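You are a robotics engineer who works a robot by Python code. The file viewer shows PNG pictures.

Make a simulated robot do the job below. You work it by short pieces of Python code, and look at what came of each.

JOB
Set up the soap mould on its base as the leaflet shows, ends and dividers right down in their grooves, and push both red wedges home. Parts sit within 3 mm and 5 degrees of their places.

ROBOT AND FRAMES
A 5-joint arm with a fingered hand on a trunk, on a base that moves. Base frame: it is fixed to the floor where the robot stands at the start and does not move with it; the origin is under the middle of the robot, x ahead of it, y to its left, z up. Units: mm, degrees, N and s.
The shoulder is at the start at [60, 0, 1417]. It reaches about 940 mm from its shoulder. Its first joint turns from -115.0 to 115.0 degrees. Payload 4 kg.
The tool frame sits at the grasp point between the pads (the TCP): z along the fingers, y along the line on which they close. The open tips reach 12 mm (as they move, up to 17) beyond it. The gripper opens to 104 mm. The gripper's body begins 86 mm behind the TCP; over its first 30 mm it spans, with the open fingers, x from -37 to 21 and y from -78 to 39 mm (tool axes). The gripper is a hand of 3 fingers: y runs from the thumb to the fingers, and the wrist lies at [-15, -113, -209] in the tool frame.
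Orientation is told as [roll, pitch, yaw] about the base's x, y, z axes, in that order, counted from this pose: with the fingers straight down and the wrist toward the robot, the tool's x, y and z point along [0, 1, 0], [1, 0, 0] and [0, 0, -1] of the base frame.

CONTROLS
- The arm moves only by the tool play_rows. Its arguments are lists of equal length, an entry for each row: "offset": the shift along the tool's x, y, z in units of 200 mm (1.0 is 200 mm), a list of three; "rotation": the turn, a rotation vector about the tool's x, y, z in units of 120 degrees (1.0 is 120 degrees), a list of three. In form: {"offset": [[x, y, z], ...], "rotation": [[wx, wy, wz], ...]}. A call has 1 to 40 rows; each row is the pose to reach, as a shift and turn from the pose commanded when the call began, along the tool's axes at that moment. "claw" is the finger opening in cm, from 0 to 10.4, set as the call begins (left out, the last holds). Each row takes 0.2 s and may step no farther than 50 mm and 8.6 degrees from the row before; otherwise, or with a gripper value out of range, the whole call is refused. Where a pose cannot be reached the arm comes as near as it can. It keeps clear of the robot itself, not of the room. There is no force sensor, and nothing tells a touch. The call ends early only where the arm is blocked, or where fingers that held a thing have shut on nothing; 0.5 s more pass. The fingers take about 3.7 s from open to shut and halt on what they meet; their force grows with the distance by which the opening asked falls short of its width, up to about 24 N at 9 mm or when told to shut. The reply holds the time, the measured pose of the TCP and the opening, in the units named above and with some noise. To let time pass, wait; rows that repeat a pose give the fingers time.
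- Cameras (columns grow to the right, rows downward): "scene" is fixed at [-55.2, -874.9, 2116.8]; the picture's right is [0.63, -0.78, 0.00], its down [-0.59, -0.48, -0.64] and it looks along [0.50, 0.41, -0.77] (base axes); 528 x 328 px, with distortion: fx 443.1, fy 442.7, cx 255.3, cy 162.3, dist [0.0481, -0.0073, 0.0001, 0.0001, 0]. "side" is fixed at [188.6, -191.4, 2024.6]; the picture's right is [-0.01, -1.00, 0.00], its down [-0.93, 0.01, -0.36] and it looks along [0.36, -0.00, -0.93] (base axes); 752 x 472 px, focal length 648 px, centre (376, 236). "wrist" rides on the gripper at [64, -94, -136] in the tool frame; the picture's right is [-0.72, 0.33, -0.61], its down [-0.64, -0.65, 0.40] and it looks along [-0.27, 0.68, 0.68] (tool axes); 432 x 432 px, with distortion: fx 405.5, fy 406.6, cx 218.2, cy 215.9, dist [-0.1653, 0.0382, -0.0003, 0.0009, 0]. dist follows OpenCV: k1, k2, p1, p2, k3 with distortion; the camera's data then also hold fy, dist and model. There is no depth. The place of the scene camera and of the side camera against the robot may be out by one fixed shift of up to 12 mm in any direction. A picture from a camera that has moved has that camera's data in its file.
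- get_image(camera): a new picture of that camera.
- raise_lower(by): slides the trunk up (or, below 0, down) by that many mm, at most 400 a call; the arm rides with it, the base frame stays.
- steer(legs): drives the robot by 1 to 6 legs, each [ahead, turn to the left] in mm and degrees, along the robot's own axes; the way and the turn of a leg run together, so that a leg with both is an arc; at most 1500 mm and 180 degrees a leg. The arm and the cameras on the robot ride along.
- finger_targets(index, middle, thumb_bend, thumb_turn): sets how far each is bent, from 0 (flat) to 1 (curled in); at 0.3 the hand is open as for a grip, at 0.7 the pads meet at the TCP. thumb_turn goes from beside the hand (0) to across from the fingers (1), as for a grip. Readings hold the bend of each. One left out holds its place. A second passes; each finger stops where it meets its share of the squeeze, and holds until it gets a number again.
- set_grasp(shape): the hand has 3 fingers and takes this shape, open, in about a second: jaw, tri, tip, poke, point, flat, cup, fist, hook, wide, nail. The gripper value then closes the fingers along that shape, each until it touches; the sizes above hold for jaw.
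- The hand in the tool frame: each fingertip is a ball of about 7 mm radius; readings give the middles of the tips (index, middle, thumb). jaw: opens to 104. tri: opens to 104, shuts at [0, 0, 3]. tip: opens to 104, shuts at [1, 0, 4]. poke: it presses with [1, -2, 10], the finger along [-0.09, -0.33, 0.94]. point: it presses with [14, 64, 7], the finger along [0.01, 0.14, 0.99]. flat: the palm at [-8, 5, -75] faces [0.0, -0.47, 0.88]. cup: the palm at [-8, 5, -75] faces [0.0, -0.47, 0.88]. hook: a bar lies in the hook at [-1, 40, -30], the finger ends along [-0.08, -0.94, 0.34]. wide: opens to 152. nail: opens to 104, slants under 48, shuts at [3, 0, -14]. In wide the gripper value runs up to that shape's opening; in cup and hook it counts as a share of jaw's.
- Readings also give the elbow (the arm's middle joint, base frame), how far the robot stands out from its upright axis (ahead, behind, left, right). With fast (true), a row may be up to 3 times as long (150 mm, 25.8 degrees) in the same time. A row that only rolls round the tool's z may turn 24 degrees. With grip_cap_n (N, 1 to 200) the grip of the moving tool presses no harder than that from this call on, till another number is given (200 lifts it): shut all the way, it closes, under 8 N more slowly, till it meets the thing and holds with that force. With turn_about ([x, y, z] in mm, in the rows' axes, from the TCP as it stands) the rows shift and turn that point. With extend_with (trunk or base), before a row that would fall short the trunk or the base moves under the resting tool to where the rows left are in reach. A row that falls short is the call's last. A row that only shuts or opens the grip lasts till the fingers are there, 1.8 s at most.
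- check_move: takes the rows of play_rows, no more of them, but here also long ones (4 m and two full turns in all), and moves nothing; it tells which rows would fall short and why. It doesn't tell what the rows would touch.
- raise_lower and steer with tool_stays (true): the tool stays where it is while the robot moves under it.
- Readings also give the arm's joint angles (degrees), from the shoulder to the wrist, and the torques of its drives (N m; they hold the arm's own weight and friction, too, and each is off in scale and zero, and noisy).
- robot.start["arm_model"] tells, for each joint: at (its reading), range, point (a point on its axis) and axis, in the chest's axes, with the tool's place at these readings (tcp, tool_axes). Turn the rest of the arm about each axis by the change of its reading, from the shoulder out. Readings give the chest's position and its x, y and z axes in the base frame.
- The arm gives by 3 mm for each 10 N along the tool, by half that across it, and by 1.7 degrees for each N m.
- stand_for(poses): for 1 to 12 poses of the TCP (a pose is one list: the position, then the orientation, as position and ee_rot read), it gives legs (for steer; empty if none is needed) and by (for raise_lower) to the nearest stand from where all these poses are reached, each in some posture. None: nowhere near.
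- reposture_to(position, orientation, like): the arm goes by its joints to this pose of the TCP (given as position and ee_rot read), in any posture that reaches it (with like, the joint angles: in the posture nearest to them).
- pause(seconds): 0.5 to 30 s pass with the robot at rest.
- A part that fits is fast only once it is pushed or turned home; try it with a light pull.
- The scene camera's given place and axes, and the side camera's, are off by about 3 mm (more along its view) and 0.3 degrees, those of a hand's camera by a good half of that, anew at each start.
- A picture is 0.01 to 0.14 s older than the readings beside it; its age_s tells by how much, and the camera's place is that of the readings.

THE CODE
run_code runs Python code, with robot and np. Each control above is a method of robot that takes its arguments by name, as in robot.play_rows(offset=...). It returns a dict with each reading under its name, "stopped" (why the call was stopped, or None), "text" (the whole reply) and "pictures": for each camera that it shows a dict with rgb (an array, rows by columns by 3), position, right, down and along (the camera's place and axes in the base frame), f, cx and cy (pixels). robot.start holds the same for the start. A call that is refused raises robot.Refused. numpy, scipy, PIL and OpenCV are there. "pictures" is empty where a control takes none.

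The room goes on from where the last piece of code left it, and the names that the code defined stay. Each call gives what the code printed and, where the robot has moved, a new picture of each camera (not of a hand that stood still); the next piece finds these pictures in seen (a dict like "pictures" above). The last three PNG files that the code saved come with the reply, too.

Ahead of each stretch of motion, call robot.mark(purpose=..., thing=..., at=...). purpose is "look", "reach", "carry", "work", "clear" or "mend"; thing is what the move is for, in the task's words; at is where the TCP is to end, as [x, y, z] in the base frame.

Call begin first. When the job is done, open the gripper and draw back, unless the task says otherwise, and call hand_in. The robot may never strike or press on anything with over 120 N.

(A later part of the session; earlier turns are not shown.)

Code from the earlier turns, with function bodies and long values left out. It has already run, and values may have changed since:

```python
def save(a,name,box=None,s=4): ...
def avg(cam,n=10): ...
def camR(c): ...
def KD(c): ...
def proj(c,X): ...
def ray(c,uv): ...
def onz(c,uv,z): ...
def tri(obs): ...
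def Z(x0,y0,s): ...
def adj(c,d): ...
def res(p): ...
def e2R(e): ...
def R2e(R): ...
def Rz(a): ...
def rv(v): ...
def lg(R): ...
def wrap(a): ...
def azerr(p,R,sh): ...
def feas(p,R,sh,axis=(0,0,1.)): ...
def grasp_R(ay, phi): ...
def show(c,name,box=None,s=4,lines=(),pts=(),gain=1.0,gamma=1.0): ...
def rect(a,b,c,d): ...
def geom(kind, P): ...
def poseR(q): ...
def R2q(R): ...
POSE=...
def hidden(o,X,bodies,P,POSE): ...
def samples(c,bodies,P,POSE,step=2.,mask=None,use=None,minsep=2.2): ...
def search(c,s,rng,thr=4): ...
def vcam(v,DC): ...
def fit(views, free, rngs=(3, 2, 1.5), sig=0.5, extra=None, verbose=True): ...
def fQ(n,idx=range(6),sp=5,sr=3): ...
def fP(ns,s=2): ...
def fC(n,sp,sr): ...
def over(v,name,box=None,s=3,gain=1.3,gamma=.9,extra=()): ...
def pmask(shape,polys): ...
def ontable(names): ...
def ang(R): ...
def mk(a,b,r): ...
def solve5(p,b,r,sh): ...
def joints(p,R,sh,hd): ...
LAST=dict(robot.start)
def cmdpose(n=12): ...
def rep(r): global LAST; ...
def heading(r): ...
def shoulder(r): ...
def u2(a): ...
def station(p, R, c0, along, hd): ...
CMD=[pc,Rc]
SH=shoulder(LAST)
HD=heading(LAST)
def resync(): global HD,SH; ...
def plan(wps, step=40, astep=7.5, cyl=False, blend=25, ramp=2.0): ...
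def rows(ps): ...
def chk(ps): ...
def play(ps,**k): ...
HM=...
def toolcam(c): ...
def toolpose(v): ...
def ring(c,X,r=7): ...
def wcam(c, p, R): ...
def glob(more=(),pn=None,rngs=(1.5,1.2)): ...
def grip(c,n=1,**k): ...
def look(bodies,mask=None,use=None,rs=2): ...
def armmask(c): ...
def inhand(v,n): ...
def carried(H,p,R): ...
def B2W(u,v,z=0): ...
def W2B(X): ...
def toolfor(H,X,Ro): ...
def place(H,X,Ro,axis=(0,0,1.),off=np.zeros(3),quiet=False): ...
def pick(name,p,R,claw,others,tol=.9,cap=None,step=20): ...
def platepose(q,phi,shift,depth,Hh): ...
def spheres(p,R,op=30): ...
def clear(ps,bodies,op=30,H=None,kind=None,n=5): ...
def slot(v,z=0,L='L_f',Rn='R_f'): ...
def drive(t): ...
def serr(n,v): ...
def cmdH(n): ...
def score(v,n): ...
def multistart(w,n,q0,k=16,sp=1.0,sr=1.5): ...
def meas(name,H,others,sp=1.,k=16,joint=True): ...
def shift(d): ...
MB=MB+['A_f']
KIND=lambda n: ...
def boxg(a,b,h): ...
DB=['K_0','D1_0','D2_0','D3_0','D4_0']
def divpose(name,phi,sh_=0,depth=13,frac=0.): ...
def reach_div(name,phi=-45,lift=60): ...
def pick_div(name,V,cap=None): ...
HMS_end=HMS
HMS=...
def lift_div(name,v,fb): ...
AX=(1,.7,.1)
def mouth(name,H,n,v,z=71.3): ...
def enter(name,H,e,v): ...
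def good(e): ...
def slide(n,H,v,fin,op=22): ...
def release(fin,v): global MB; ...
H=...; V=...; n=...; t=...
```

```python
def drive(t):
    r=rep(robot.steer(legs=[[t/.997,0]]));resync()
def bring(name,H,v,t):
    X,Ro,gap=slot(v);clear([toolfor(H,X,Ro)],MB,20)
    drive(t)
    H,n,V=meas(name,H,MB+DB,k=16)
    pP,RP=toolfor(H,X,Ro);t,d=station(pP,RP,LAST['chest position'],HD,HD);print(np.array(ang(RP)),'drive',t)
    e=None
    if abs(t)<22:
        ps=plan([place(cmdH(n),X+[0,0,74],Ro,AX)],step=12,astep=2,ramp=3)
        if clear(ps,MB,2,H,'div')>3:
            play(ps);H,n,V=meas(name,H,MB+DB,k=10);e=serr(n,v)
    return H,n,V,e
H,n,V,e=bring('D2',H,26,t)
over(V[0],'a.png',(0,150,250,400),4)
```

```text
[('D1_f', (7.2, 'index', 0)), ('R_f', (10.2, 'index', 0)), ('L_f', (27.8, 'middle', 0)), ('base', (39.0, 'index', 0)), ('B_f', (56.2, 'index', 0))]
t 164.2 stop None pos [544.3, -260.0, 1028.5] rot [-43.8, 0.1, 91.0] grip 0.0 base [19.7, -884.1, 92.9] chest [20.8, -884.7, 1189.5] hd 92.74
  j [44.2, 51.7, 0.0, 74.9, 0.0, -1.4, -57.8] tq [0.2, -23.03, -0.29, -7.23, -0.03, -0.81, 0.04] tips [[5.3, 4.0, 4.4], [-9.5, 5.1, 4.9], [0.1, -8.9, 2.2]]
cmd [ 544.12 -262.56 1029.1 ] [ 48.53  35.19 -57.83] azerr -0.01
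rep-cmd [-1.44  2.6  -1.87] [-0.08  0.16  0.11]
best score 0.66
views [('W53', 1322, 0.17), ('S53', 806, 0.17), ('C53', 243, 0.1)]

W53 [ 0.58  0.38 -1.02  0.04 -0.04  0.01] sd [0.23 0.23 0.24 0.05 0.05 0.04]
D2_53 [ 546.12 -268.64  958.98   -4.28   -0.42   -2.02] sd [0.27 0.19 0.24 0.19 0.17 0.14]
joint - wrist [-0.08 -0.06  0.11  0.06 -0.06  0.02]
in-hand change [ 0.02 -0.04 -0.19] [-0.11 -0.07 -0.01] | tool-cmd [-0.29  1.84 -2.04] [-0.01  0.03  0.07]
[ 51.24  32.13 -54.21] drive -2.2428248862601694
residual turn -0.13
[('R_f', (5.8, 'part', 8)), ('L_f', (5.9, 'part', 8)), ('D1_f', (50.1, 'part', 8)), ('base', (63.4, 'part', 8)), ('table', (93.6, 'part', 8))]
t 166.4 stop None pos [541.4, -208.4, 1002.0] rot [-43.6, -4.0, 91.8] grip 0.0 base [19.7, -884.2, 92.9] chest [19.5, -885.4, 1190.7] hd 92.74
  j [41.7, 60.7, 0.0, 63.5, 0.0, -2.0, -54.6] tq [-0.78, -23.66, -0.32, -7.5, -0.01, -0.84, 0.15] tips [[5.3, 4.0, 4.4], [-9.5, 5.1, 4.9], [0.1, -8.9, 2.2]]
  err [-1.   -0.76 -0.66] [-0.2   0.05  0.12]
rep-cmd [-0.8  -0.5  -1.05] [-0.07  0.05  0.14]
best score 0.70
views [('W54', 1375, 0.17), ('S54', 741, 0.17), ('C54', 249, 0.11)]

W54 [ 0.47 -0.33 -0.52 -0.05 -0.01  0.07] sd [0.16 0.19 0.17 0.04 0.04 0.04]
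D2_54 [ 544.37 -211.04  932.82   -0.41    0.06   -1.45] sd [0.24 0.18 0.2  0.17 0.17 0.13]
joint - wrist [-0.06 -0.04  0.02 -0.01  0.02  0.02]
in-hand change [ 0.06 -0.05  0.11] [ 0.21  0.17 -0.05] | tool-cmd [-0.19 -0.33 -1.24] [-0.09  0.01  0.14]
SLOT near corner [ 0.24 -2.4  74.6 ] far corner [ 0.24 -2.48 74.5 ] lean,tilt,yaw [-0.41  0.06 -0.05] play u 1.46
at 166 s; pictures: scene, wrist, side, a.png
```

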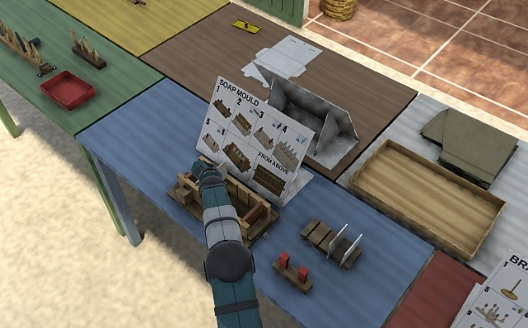

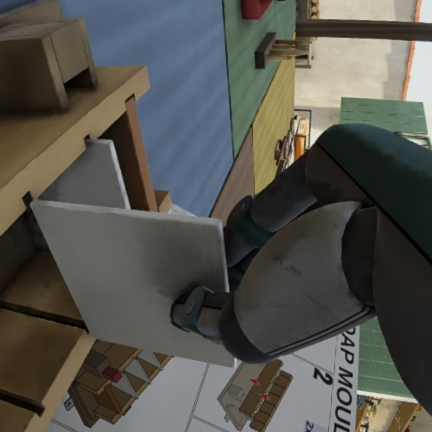

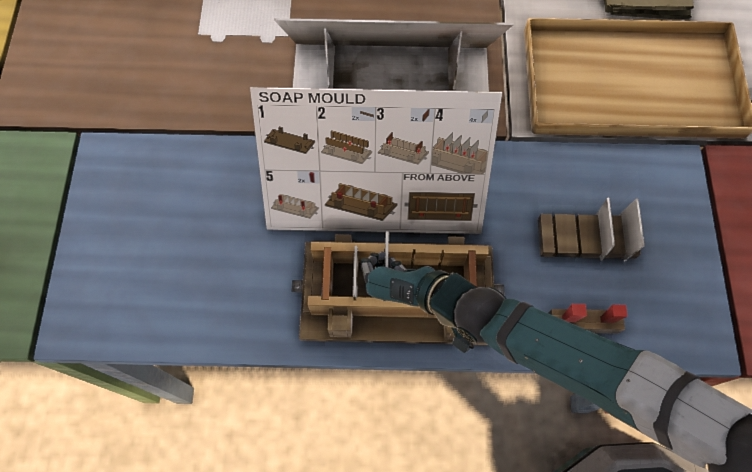

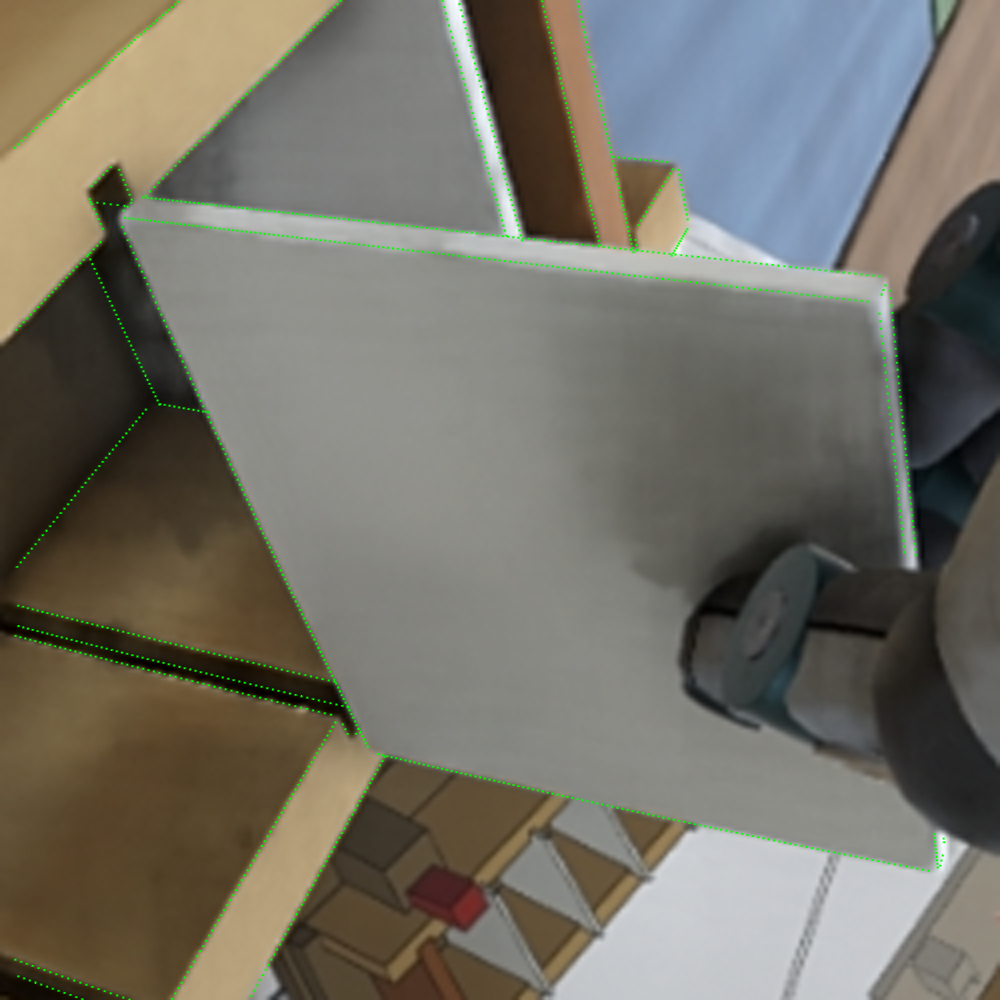

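```python
def seat(name,H,n,v):
    H,n,V,e=mouth(name,H,n,v)
    if good(e):
        H,n,V,e=enter(name,H,e,v)
        if e[:,2].max()<66 and abs(e[:,1]).max()<1.5:
            return H,n,slide(n,H,v,name+'_f'),e,True
    over(V[0],'a.png',(0,150,250,400),4)
    return H,n,V,e,False
H,n,V,e,ok=seat('D2',H,n,26);print(ok)
```

```text
residual turn -0.08
t 167.4 stop None pos [543.1, -204.7, 998.7] rot [-43.8, -4.7, 91.6] grip 0.0 base [19.7, -884.1, 92.9] chest [19.6, -885.2, 1190.7] hd 92.75
  j [41.6, 61.3, 0.0, 63.2, 0.0, -2.7, -54.2] tq [0.06, -23.95, -0.42, -7.86, -0.04, -0.88, 0.04] tips [[5.3, 4.0, 4.4], [-9.5, 5.1, 4.9], [0.1, -8.9, 2.2]]
  err [ 1.04  0.89 -0.72] [ 0.18  0.   -0.13]
rep-cmd [-0.03  0.81 -1.33] [ 0.13  0.15 -0.05]
best score 0.67
views [('W55', 1397, 0.16), ('S55', 733, 0.17), ('C55', 250, 0.1)]

W55 [ 0.11  0.15 -0.13  0.13  0.01  0.04] sd [0.16 0.19 0.18 0.04 0.04 0.04]
D2_55 [ 544.34 -207.18  930.16    0.16   -0.     -1.57] sd [0.28 0.19 0.21 0.18 0.17 0.14]
joint - wrist [ 0.01  0.03 -0.03 -0.01  0.02 -0.  ]
in-hand change [-0.03  0.    0.04] [ 0.05 -0.02 -0.01] | tool-cmd [ 0.    0.75 -0.63] [0.2  0.08 0.01]
SLOT near corner [ 0.11  1.55 71.88] far corner [ 0.11  1.28 71.89] lean,tilt,yaw [ 0.16 -0.   -0.17] play u 1.46
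False
at 167 s; pictures: scene, wrist, side, a.png
```

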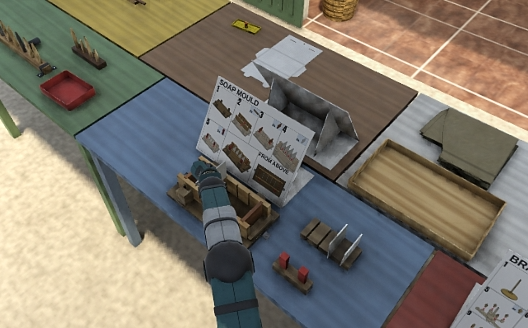

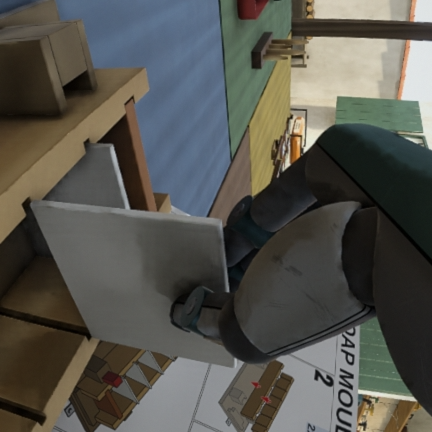

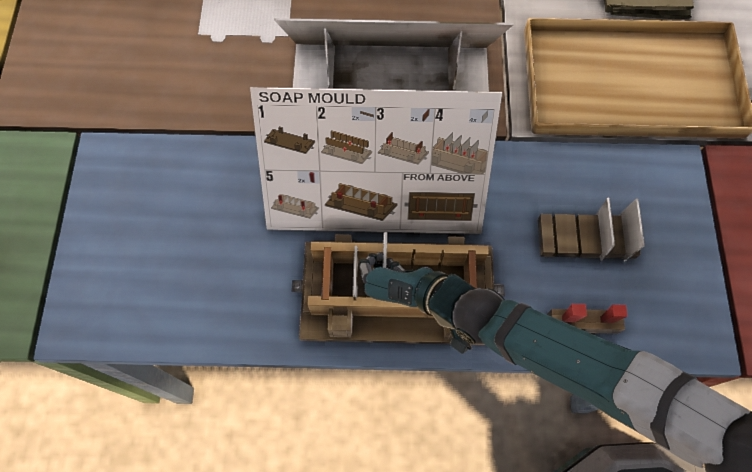

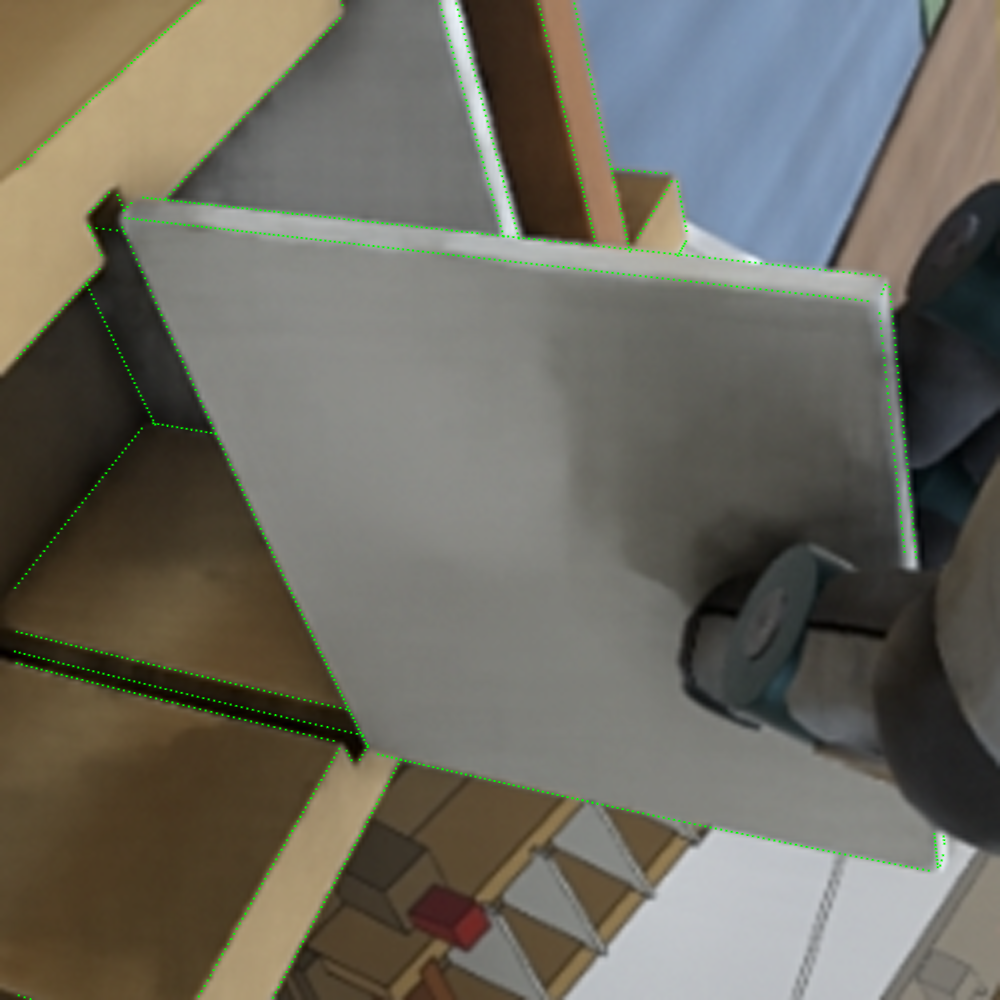

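```python
def nudge(name,H,e,v,g=.75):
    m=e.mean(0);h=max(0,e[:,2].min()-70.9)
    play([shift([-m[0]*g*s,-m[1]*g*s,-h*s]) for s in (.5,1)])
    H,n,V=meas(name,H,MB+DB,k=6);e=serr(n,v);return H,n,V,e
def finish(name,H,n,V,e,v):
    if good(e):
        H,n,V,e=enter(name,H,e,v)
        if e[:,2].max()<66 and abs(e[:,1]).max()<1.5:
            return H,n,slide(n,H,v,name+'_f'),e,True
    over(V[0],'a.png',(0,150,250,400),4)
    return H,n,V,e,False
H,n,V,e=nudge('D2',H,e,26)
H,n,V,e,ok=finish('D2',H,n,V,e,26);print(ok)
```

```text
t 168.1 stop None pos [542.9, -207.3, 997.3] rot [-43.8, -4.7, 91.7] grip 0.0 base [19.7, -884.2, 92.9] chest [19.6, -885.2, 1190.7] hd 92.74
  j [41.7, 61.3, 0.0, 63.5, 0.0, -3.1, -54.2] tq [-0.52, -23.9, -0.04, -7.63, -0.04, -0.94, 0.01] tips [[5.3, 4.0, 4.4], [-9.5, 5.1, 4.9], [0.1, -8.9, 2.2]]
  err [ 0.93 -0.65 -1.14] [0.18 0.   0.01]
rep-cmd [-0.76  0.36 -1.75] [0.28 0.12 0.06]
best score 0.67
views [('W56', 1394, 0.15), ('S56', 737, 0.17), ('C56', 248, 0.1)]

W56 [ 0.75  0.02 -0.72  0.05 -0.    0.02] sd [0.16 0.19 0.17 0.04 0.04 0.04]
D2_56 [ 544.27 -208.61  928.38    0.07    0.2    -1.53] sd [0.25 0.18 0.2  0.18 0.17 0.14]
joint - wrist [ 0.01  0.02 -0.02 -0.01  0.02  0.  ]
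in-hand change [ 0.2  -0.08 -0.15] [ 0.04  0.24 -0.07] | tool-cmd [ 0.23  0.48 -1.39] [0.19 0.06 0.05]
SLOT near corner [ 0.08  0.09 70.27] far corner [ 0.08 -0.12 69.94] lean,tilt,yaw [ 0.07  0.2  -0.13] play u 1.46
t 169.2 stop None pos [542.5, -206.4, 989.7] rot [-43.8, -4.7, 91.7] grip 0.0 base [19.7, -884.2, 92.9] chest [19.6, -885.2, 1190.7] hd 92.74
  j [41.6, 62.1, 0.0, 63.2, 0.0, -3.6, -54.2] tq [-0.41, -24.08, -0.21, -7.92, -0.14, -1.01, 0.07] tips [[5.3, 4.0, 4.4], [-9.5, 5.1, 4.9], [0.1, -8.9, 2.2]]
  err [ 0.58  0.23 -1.74] [0.18 0.   0.01]
rep-cmd [-0.52  1.66 -1.65] [ 0.2   0.12 -0.08]
best score 0.66
views [('W57', 1419, 0.16), ('S57', 740, 0.17), ('C57', 260, 0.1)]

W57 [ 0.75 -0.2  -1.06  0.07 -0.02  0.05] sd [0.15 0.18 0.16 0.04 0.04 0.04]
D2_57 [ 544.31 -209.09  921.22   -0.44    0.12   -1.33] sd [0.44 0.3  0.27 0.21 0.18 0.2 ]
joint - wrist [-0.19 -0.13  0.13  0.09 -0.09  0.08]
in-hand change [-0.   -0.77 -0.24] [ 0.19 -0.01 -0.52] | tool-cmd [ 0.46  0.79 -1.66] [0.17 0.04 0.  ]
SLOT near corner [ 0.13 -0.57 63.05] far corner [ 0.13 -0.44 62.85] lean,tilt,yaw [-0.44  0.12  0.08] play u 1.46
SLOT near corner [ 0.13 -0.57 63.05] far corner [ 0.13 -0.44 62.85] lean,tilt,yaw [-0.44  0.12  0.08] play u 1.46
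[ -0.21   0.16 -62.55]
[('D1_f', (7.7, 'index', 9)), ('R_f', (12.0, 'index', 9)), ('L_f', (28.4, 'middle', 9)), ('base', (40.3, 'index', 9)), ('B_f', (56.7, 'index', 9))]
t 171.7 stop None pos [542.0, -207.1, 930.4] rot [-43.8, -4.5, 91.6] grip 0.0 base [19.7, -884.1, 92.9] chest [19.6, -885.2, 1190.7] hd 92.75
  j [41.7, 68.9, 0.0, 60.7, 0.0, -7.9, -54.2] tq [-0.11, -23.74, -0.07, -7.12, -0.1, -0.73, 0.07] tips [[5.3, 4.0, 4.4], [-9.5, 5.1, 4.9], [0.1, -8.9, 2.2]]
  err [ 0.29 -0.62  1.51] [-0.02 -0.   -0.11]
rep-cmd [-0.64  0.54 -0.6 ] [0.18 0.02 0.11]
views [('W58', 1187, 0.27)]

W58 [ 0.52 -1.15 -0.68  0.13 -0.07  0.03] sd [0.17 0.11 0.12 0.03 0.04 0.05]
SLOT near corner [-0.3  -1.7   1.65] far corner [-0.3  -1.41  1.6 ] lean,tilt,yaw [-0.39  0.03  0.18] play u 1.46
True
at 172 s; pictures: scene, wrist, side, a.png
```

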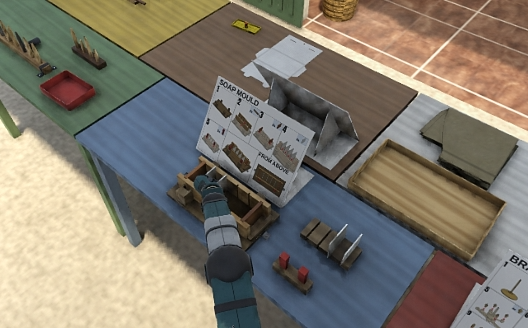

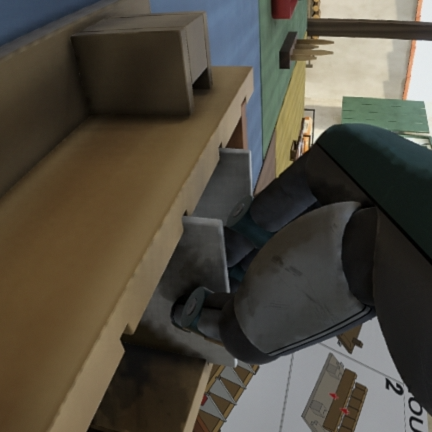

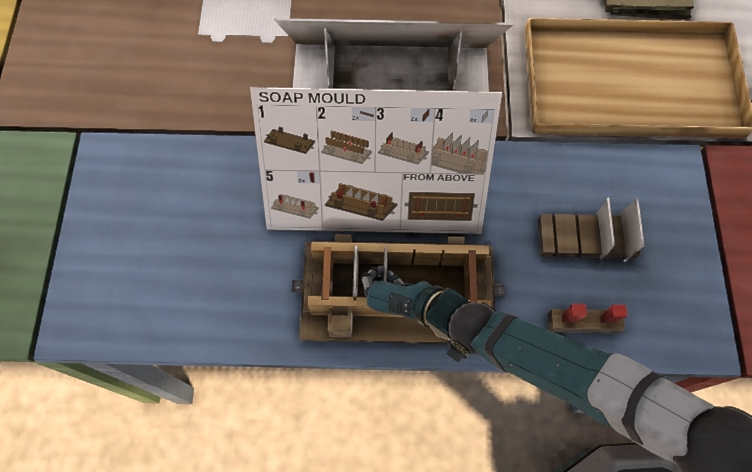

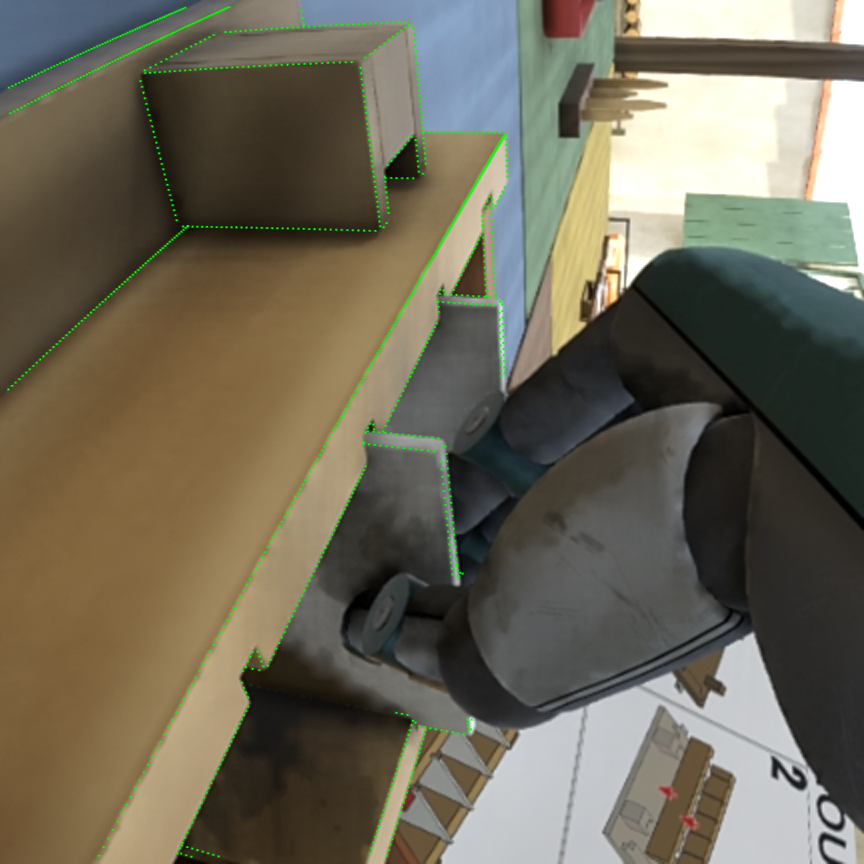

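```python
def release(fin,v,c=1.9):
    global MB
    robot.mark(purpose='clear',thing='divider '+fin[1],at=list(CMD[0]+[0,0,60]))
    grip(c)
    X,Ro,_=slot(v);POSE[fin]=np.r_[X+[0,0,1.],R2q(Ro)];MB=MB+[fin]
    V=look(MB,mask=HM|HMS|HMS_end);fit(V,fC(V[0]['id'],1,.1)+fQ(fin,sp=1,sr=.6),verbose=False);serr(fin,v)
def reach_div(name,phi=-45,lift=60):
    p,R=divpose(name,phi,-3,12.5);t,d=station(p,R,LAST['chest position'],HD,HD);print('drive',t,joints(p,R,SH+np.r_[t*u2(HD),0],HD))
    robot.mark(purpose='reach',thing='divider '+name[1],at=list(p))
    ps=plan([shift([-4,0,lift]),(p+[0,0,62]-np.r_[t*u2(HD),0],R)],step=35,blend=25)
    c=clear(ps,MB+DB,20)
    c2=clear([(ps[-1][0]+np.r_[s*u2(HD),0],ps[-1][1]) for s in np.linspace(0,t,40)],MB+DB,24)
    if c>2 and c2>15 and chk(ps):
        play(ps,claw=2.4);drive(t)
        V=look(MB+DB,mask=HM|HMS)
        fit(V[:1],fC(V[0]['id'],1,.1))
        return V
release('D2_f',26)
V=reach_div('D3_0')
fit(V,fC(V[0]['id'],1,.1)+fQ('D3_0',[0,1,3],.5,.5)+fQ('D4_0',[0,1,3],.5,.5)+fQ('D2_f',sp=.6,sr=.5)+fQ('L_f',[0,1,5],.3,.1)+fQ('R_f',[0,1,5],.3,.1));serr('D2_f',26)
over(V[0],'a.png',s=2)
```

```text
t 172.8 stop None pos [542.1, -207.2, 930.2] rot [-43.8, -4.5, 91.6] grip 19.9 base [19.7, -884.2, 92.9] chest [19.6, -885.3, 1190.7] hd 92.74
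  j [41.7, 68.9, 0.0, 60.6, 0.0, -7.8, -54.2] tq [-0.63, -23.74, -0.23, -6.9, -0.12, -0.81, 0.14] tips [[5.9, 16.9, 4.2], [-10.6, 17.1, 3.8], [0.1, -18.1, 3.4]]
  err [ 0.39 -0.72  1.31] [-0.02 -0.   -0.11]
rep-cmd [-0.44  0.54 -0.7 ] [0.17 0.04 0.09]
SLOT near corner [-0.09 -0.37  1.65] far corner [-0.09 -0.32  1.44] lean,tilt,yaw [0.15 0.13 0.03] play u 1.46
drive -372.86726416402615 [ 47.8   75.18  48.3    0.9  -58.96 663.86]
[('D2_f', (3.8, 'thumb', 0)), ('D1_f', (13.2, 'index', 0)), ('R_f', (19.6, 'index', 0)), ('L_f', (31.9, 'middle', 0)), ('base', (47.4, 'index', 0))]
[('D3_0', (36.9, 'index', 39)), ('D2_f', (37.3, 'index', 0)), ('L_f', (39.3, 'index', 0)), ('D4_0', (48.0, 'thumb', 39)), ('base', (51.0, 'index', 10))]
7 rows; joints min [ 41.5   62.28  52.24  -7.17 -58.96 629.49] max [ 47.77  67.82  63.51   4.32 -54.29 656.05]
every row is in reach
t 174.6 stop None pos [623.3, -253.2, 977.9] rot [-44.9, -0.1, 88.1] grip 23.4 base [19.7, -884.1, 92.9] chest [19.7, -885.2, 1190.7] hd 92.75
  j [47.8, 68.4, 0.0, 51.5, 0.0, 4.5, -58.8] tq [-0.37, -25.0, -0.34, -7.34, -0.06, -0.92, 0.03] tips [[5.9, 19.3, 4.2], [-10.8, 17.8, 3.7], [0.1, -19.7, 3.2]]
  err [ 1.77  0.41 -0.96] [ 0.1   0.1  -0.04]
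t 177.3 stop None pos [635.8, -621.0, 977.7] rot [-45.0, -0.2, 88.8] grip 23.4 base [40.8, -1258.2, 93.2] chest [40.0, -1259.6, 1189.7] hd 93.37
  j [47.8, 68.3, 0.0, 51.6, 0.0, 4.4, -58.8] tq [-0.86, -24.57, 0.13, -7.75, -0.02, -0.79, 0.06] tips [[5.9, 19.3, 4.2], [-10.8, 17.8, 3.7], [0.1, -19.7, 3.2]]
cmd [ 635.3  -621.38  978.38] [ 45.58  34.28 -58.84] azerr -0.05
rep-cmd [-1.07 -0.54  0.07] [0.08 0.12 0.04]
views [('W60', 808, 0.37)]

W60 [-0.55  0.52 -0.71  0.08 -0.02 -0.11] sd [0.24 0.12 0.28 0.04 0.07 0.03]
views [('W60', 804, 0.32), ('S60', 993, 0.16), ('C60', 415, 0.09)]

W60 [-0.33  0.22 -0.71  0.1   0.02 -0.1 ] sd [0.32 0.37 0.33 0.05 0.07 0.05]
D3_0 [ 642.4  -627.31  846.84   -2.64    0.     -1.88] sd [0.22 0.3  0.22]
D4_0 [ 641.35 -672.55  846.4     3.25    0.     -1.85] sd [0.35 0.39 0.29]
D2_f [ 544.   -209.    859.73    0.13    0.11   -1.38] sd [0.52 0.52 0.57 0.49 0.39 0.49]
L_f [ 594.21 -236.32  858.95    0.05    0.04  178.29] sd [0.11 0.18 0.05]
R_f [ 492.63 -233.22  858.82    0.01   -0.04   -1.9 ] sd [0.11 0.21 0.06]
SLOT near corner [-0.18 -0.52  1.55] far corner [-0.19  0.01  1.37] lean,tilt,yaw [0.13 0.11 0.32] play u 1.45
at 177 s; pictures: scene, wrist, side, a.png
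```

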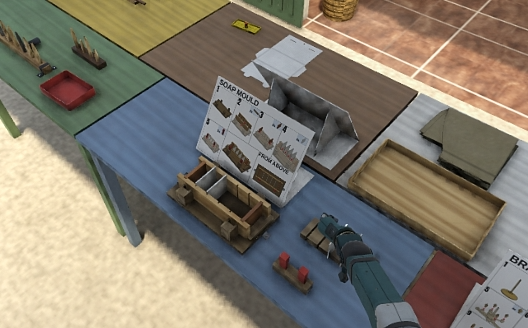

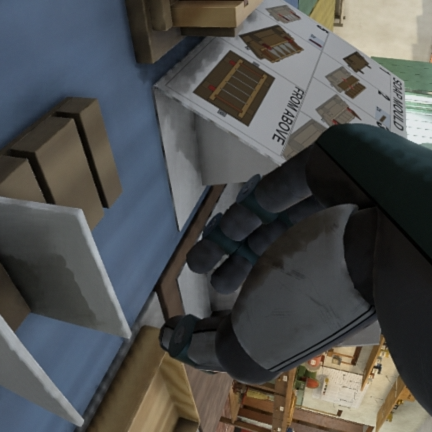

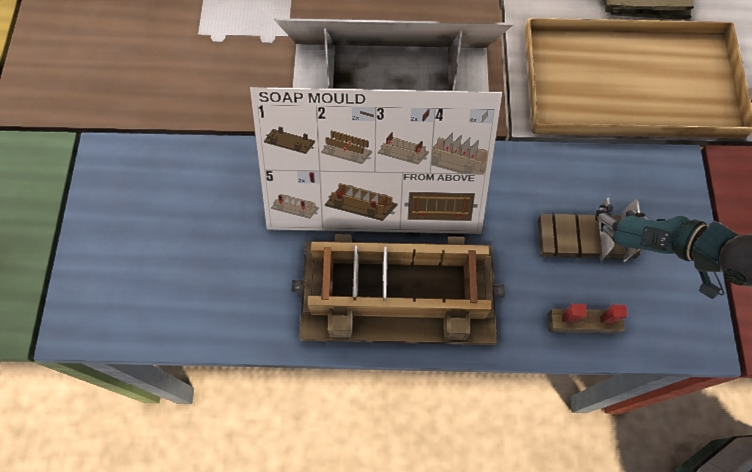

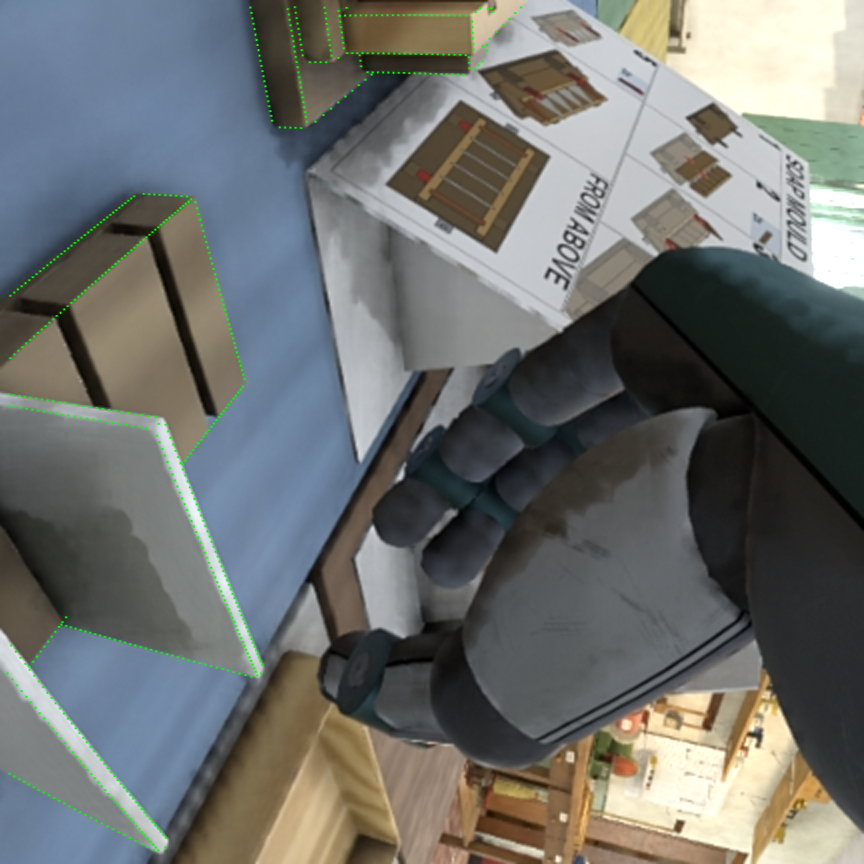

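```python
def bring(name,H,v,t):
    X,Ro,gap=slot(v);clear([toolfor(H,X,Ro)],MB,20)
    drive(t)
    H,n,V=meas(name,H,MB+DB,k=16)
    fit(V,fC(V[0]['id'],1,.1)+fQ(n)+fQ('L_f',[0,1,5],.3,.1)+fQ('R_f',[0,1,5],.3,.1),rngs=(1.5,1.));X,Ro,gap=slot(v)
    pP,RP=toolfor(H,X,Ro);t,d=station(pP,RP,LAST['chest position'],HD,HD);print(np.array(ang(RP)),'drive',t)
    e=None
    if abs(t)<22:
        ps=plan([place(H,X+[0,0,73.5],Ro,AX,off=np.array([.3,.7,-.8]))],step=12,astep=2,ramp=3)
        if clear(ps,MB,2,H,'div')>3:
            play(ps);H,n,V=meas(name,H,MB+DB,k=10);e=serr(n,v)
    return H,n,V,e
H0,V=pick_div('D3_0',V)
if LAST['grip_width']<3:
    DB.remove('D3_0')
    H,n,V,t=lift_div('D3_0',-26,-80);V_D3=V
    over(V[0],'b.png',s=2)
    if V[0]['score']>.55 and joints(*toolfor(H,*slot(-26)[:2]),SH+np.r_[t*u2(HD),0],HD)[5]<690:
        H,n,V,e=bring('D3',H,-26,t)
        over(V[0],'a.png',(0,150,250,400),4)
```

```text
off [-0.57 -0.09 -0.  ]
tilt change 0.4222889046036592 [ 48.22  76.04  46.41   2.23 -58.59 667.33]
[('D3_0', (8.8, 'middle', 5)), ('D4_0', (13.6, 'thenar', 6)), ('K_0', (36.7, 'index', 6)), ('table', (61.3, 'index', 6)), ('wedges', (76.2, 'wrist', 6))]
7 rows; joints min [ 47.88  68.69  46.41   2.23 -58.81 657.96] max [ 48.22  76.04  51.31   4.32 -58.59 667.33]
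every row is in reach
t 178.9 stop None pos [640.1, -625.0, 917.3] rot [-44.6, 0.2, 88.3] grip 23.4 base [40.8, -1258.0, 93.2] chest [40.0, -1259.2, 1189.7] hd 93.36
  j [48.2, 75.9, 0.0, 46.8, 0.0, 2.1, -58.7] tq [-0.89, -25.26, -0.2, -7.58, -0.12, -0.86, 0.03] tips [[5.9, 19.3, 4.2], [-10.8, 17.8, 3.7], [0.1, -19.7, 3.2]]
  err [ 0.05 -0.48  0.47] [-0.2  -0.02  0.18]
rep-cmd [-1.19  0.22 -0.16] [-0.03  0.1   0.16]
views [('W61', 895, 0.44)]

W61 [-0.28 -0.97 -1.16  0.09 -0.01 -0.08] sd [0.2  0.09 0.22 0.02 0.07 0.03]
pinch in part frame [-1.22 -1.78 66.61]
t 180.7 stop None pos [639.6, -624.5, 917.5] rot [-44.6, 0.1, 88.3] grip 0.1 base [40.8, -1258.0, 93.2] chest [40.0, -1259.2, 1189.7] hd 93.36
  j [48.2, 75.9, 0.0, 46.8, 0.0, 2.0, -58.7] tq [-0.01, -24.78, -0.47, -7.54, -0.08, -0.69, 0.07] tips [[5.9, 3.8, 3.4], [-11.7, 5.5, 2.5], [-0.7, -9.0, 2.4]]
  err [-0.45  0.02  0.67] [-0.1  -0.02  0.18]
[('K_0', (12.6, 'part', 0)), ('D4_0', (36.8, 'thumb', 0)), ('table', (37.1, 'part', 0)), ('wedges', (37.6, 'part', 8)), ('L_f', (192.6, 'index', 0))]
11 rows; joints min [ 43.68  53.94  46.88  -0.04 -58.59 609.15] max [ 48.22  75.36  70.76   7.85 -58.59 666.47]
every row is in reach
t 183.4 stop None pos [561.3, -615.1, 1026.8] rot [-44.5, -0.1, 92.7] grip 0.1 base [40.8, -1258.0, 93.2] chest [40.0, -1259.3, 1189.7] hd 93.36
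  j [43.6, 54.0, 0.0, 71.0, 0.0, -0.4, -58.5] tq [-0.49, -22.87, 0.09, -7.98, -0.05, -0.78, 0.12] tips [[5.9, 3.8, 3.4], [-11.7, 5.5, 2.5], [-0.7, -9.0, 2.4]]
  err [ 0.04  0.43 -1.46] [0.1  0.08 0.05]
rep-cmd [-1.49  1.79 -2.8 ] [0.17 0.21 0.17]
best score 0.62
views [('W62', 1073, 0.27), ('S62', 1014, 0.16), ('C62', 372, 0.09)]

W62 [-0.51 -0.95 -0.63  0.1  -0.01 -0.06] sd [0.38 0.22 0.4  0.05 0.06 0.04]
D3_62 [ 565.24 -623.81  958.16   -5.19   -2.05    0.66] sd [0.33 0.2  0.28 0.17 0.18 0.16]
joint - wrist [ 0.5   0.26 -0.36 -0.22  0.15 -0.12]
in-hand change [-3.17 -6.21  0.52] [ 5.33 -2.05 -2.29] | tool-cmd [-1.38  0.18 -1.93] [0.18 0.1  0.03]
[ 50.76  31.86 -52.54] drive 331.3022244485527
[('D2_f', (7.1, 'index', 0)), ('R_f', (11.7, 'index', 0)), ('L_f', (27.9, 'middle', 0)), ('base', (40.9, 'thenar', 0)), ('A_f', (58.3, 'thenar', 0))]
t 185.6 stop None pos [539.2, -282.9, 1027.8] rot [-44.5, -0.1, 92.7] grip 0.1 base [20.0, -925.8, 93.4] chest [19.9, -928.0, 1189.5] hd 93.45
  j [43.6, 54.1, 0.0, 70.9, 0.0, -0.3, -58.5] tq [-1.64, -23.09, -0.41, -7.49, -0.05, -0.92, 0.08] tips [[7.0, 2.6, 3.6], [-10.2, 5.7, 3.9], [-0.7, -9.0, 2.4]]
cmd [ 539.67 -281.6  1026.86] [ 49.82  34.65 -58.48] azerr 0.06
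rep-cmd [-1.18 -0.4  -0.9 ] [0.09 0.11 0.09]
best score 0.50
views [('W63', 1320, 0.17), ('S63', 796, 0.16), ('C63', 262, 0.09)]

W63 [ 0.74 -0.77  0.69  0.08 -0.05  0.03] sd [0.2  0.18 0.21 0.04 0.04 0.04]
D3_63 [ 542.07 -296.57  959.58   -9.74    0.16    2.71] sd [0.26 0.19 0.31 0.23 0.24 0.18]
joint - wrist [ 0.01  0.02 -0.05 -0.06  0.05 -0.01]
in-hand change [ 2.05 -5.69 -2.65] [ 1.92  2.33 -4.48] | tool-cmd [ 0.02 -0.68  0.45] [0.12 0.   0.07]
views [('W63', 1321, 0.16), ('S63', 808, 0.16), ('C63', 258, 0.09)]

W63 [ 0.59 -0.77  0.77  0.07 -0.05  0.01] sd [0.28 0.21 0.25 0.04 0.05 0.05]
D3_63 [ 541.97 -296.61  959.54   -9.79    0.25    2.65] sd [0.29 0.22 0.32 0.23 0.23 0.18]
L_f [ 594.2  -236.38  858.95    0.05    0.04  178.26] sd [0.1  0.14 0.05]
R_f [ 492.57 -233.14  858.82    0.01   -0.04   -1.91] sd [0.09 0.13 0.05]
[ 49.18  27.09 -51.1 ] drive 28.60500108656082
at 186 s; pictures: scene, wrist, side, b.png, a.png
```

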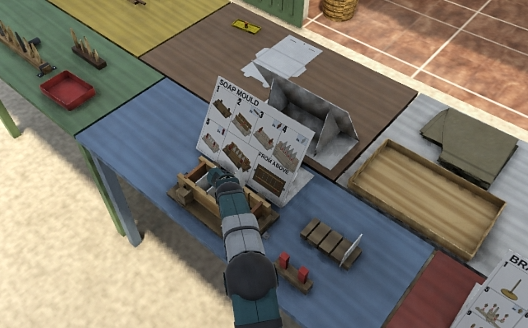

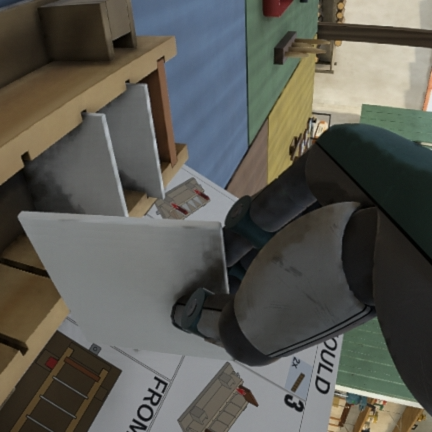

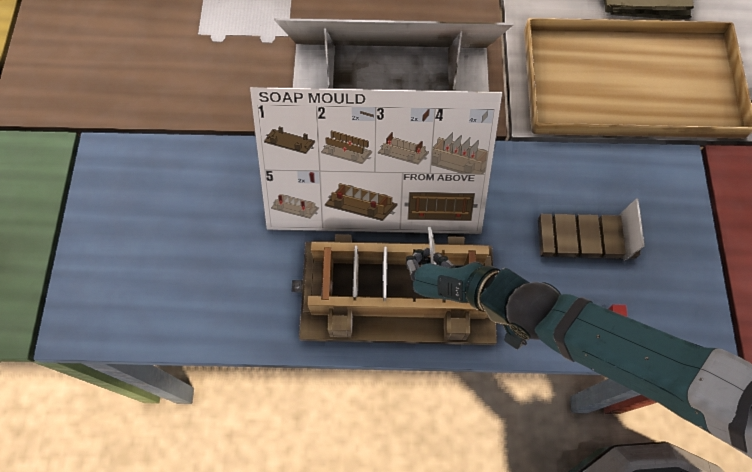

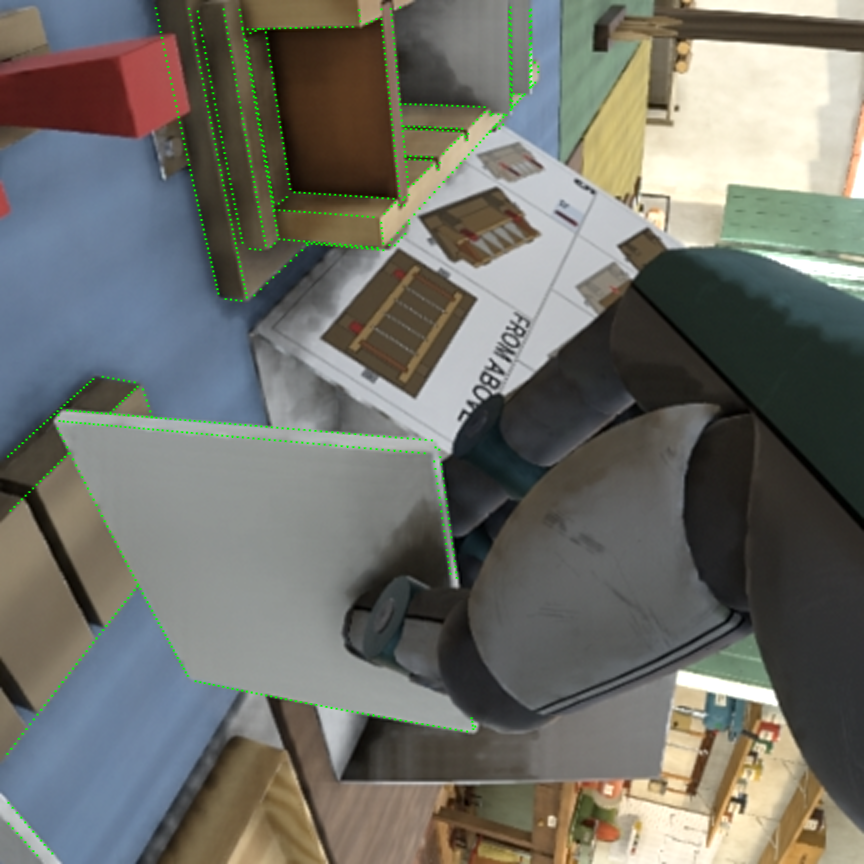

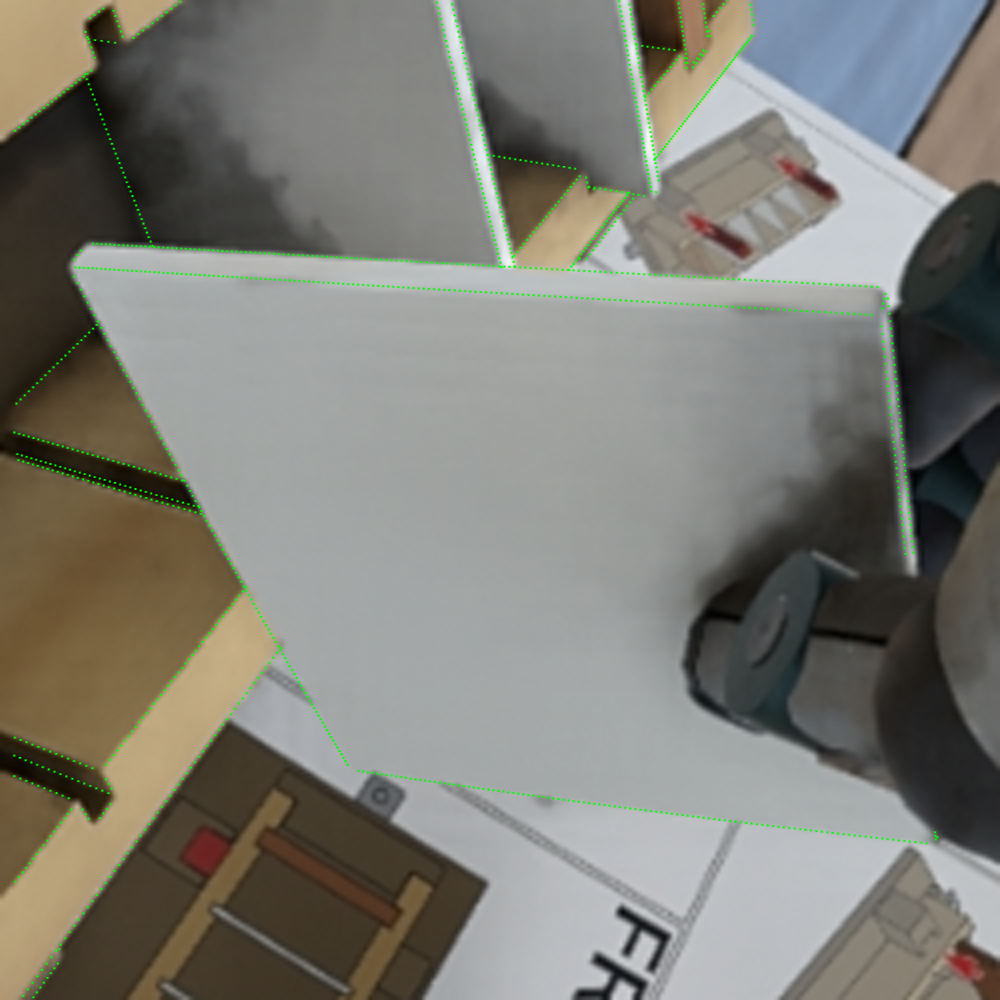

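```python
_search=search
def search(c,s,rng,thr=1.3):
    s=_search(c,s,rng,thr); 
    d=np.array([x[0]=='D' for x in s['n']],bool);g=s['w']*15
    keep=d|(g>4);s['w']=np.where(d,np.clip(g/6,0,1),s['w']);return {k:v[keep] for k,v in s.items()}
def hc(v,name,box=(50,280,260,380),s=6):
    a=v['c']['rgb'].astype(float);m=np.median(a[box[1]:box[3],box[0]:box[2]].reshape(-1,3),0)
    over(dict(v,c=dict(v['c'],rgb=np.clip((a-m)*7+128,0,255).astype(np.uint8))),name,box,s,gain=1,gamma=1)
H,n,V,e=bring('D3',H,-26,27)
over(V[0],'a.png',(0,150,250,400),4);hc(V[0],'b.png')
```

```text
[('D2_f', (7.7, 'index', 0)), ('R_f', (10.7, 'thenar', 0)), ('L_f', (26.9, 'middle', 0)), ('base', (37.3, 'thenar', 0)), ('A_f', (56.5, 'thenar', 0))]
t 187.0 stop None pos [538.1, -254.6, 1025.6] rot [-44.5, -0.1, 92.7] grip 0.1 base [21.3, -900.7, 93.4] chest [18.4, -899.1, 1190.1] hd 93.45
  j [43.6, 54.1, 0.0, 70.9, 0.0, -0.3, -58.5] tq [-0.3, -23.5, -0.25, -7.31, -0.16, -0.85, 0.06] tips [[7.0, 2.6, 3.6], [-10.0, 6.6, 2.6], [-0.7, -9.0, 2.4]]
cmd [ 538.   -255.01 1026.74] [ 49.85  34.65 -58.47] azerr -0.10
rep-cmd [-1.05  0.98 -0.87] [0.1  0.23 0.05]
best score 0.68
views [('W64', 1382, 0.17), ('S64', 773, 0.17), ('C64', 234, 0.12)]

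W64 [ 0.32 -0.06  0.1   0.01 -0.09  0.05] sd [0.21 0.2  0.21 0.04 0.04 0.04]
D3_64 [ 539.94 -268.11  958.51   -9.23    0.03    2.32] sd [0.25 0.19 0.24 0.18 0.18 0.14]
joint - wrist [-0.11 -0.08  0.07  0.01 -0.    0.01]
in-hand change [0.21 0.58 0.14] [-0.11 -0.15  0.68] | tool-cmd [-0.35  0.66 -0.26] [0.07 0.02 0.07]
views [('W64', 1381, 0.17), ('S64', 775, 0.17), ('C64', 233, 0.12)]

W64 [ 0.35 -0.09  0.05  0.03 -0.08  0.03] sd [0.29 0.21 0.27 0.05 0.05 0.05]
D3_64 [ 539.95 -268.14  958.45   -9.21    0.04    2.31] sd [0.28 0.24 0.28 0.18 0.18 0.14]
L_f [ 594.1  -236.48  858.95    0.05    0.04  178.2 ] sd [0.12 0.14 0.05]
R_f [ 492.58 -233.2   858.82    0.01   -0.04   -1.91] sd [0.1  0.15 0.06]
[ 49.44  27.57 -51.42] drive -4.975239787864029
residual turn -0.31
[('R_f', (4.2, 'part', 7)), ('L_f', (4.4, 'part', 7)), ('D2_f', (48.4, 'part', 7)), ('base', (59.8, 'part', 5)), ('A_f', (91.2, 'part', 0))]
t 189.0 stop None pos [541.7, -258.3, 1001.5] rot [-44.7, -9.1, 88.7] grip 0.1 base [21.3, -900.7, 93.4] chest [18.3, -899.5, 1190.1] hd 93.45
  j [44.2, 55.8, 0.0, 76.1, 0.0, -14.1, -51.8] tq [-0.61, -23.27, -0.27, -6.96, -0.08, -0.96, 0.1] tips [[7.0, 2.6, 3.6], [-10.0, 6.6, 2.6], [-0.7, -9.0, 2.4]]
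  err [ 1.48  0.01 -0.35] [0.03 0.14 0.02]
rep-cmd [-0.69  0.57  1.58] [-0.04  0.22  0.17]
best score 0.74
views [('W65', 1374, 0.16), ('S65', 789, 0.17), ('C65', 281, 0.1)]

W65 [ 0.16 -0.43 -0.7   0.    0.03  0.03] sd [0.16 0.15 0.16 0.03 0.04 0.04]
D3_65 [ 541.39 -261.54  932.35   -0.35   -0.09   -1.7 ] sd [0.27 0.19 0.21 0.18 0.18 0.13]
joint - wrist [-0.2  -0.1   0.09  0.04 -0.02  0.06]
in-hand change [ 0.04 -0.13 -0.16] [-0.    0.01 -0.04] | tool-cmd [-0.46  0.11 -0.28] [-0.02  0.14  0.11]
SLOT near corner [-1.03 -0.87 74.01] far corner [-1.03 -0.68 74.15] lean,tilt,yaw [-0.35 -0.09  0.11] play u 1.49
at 189 s; pictures: scene, wrist, side, a.png, b.png
```

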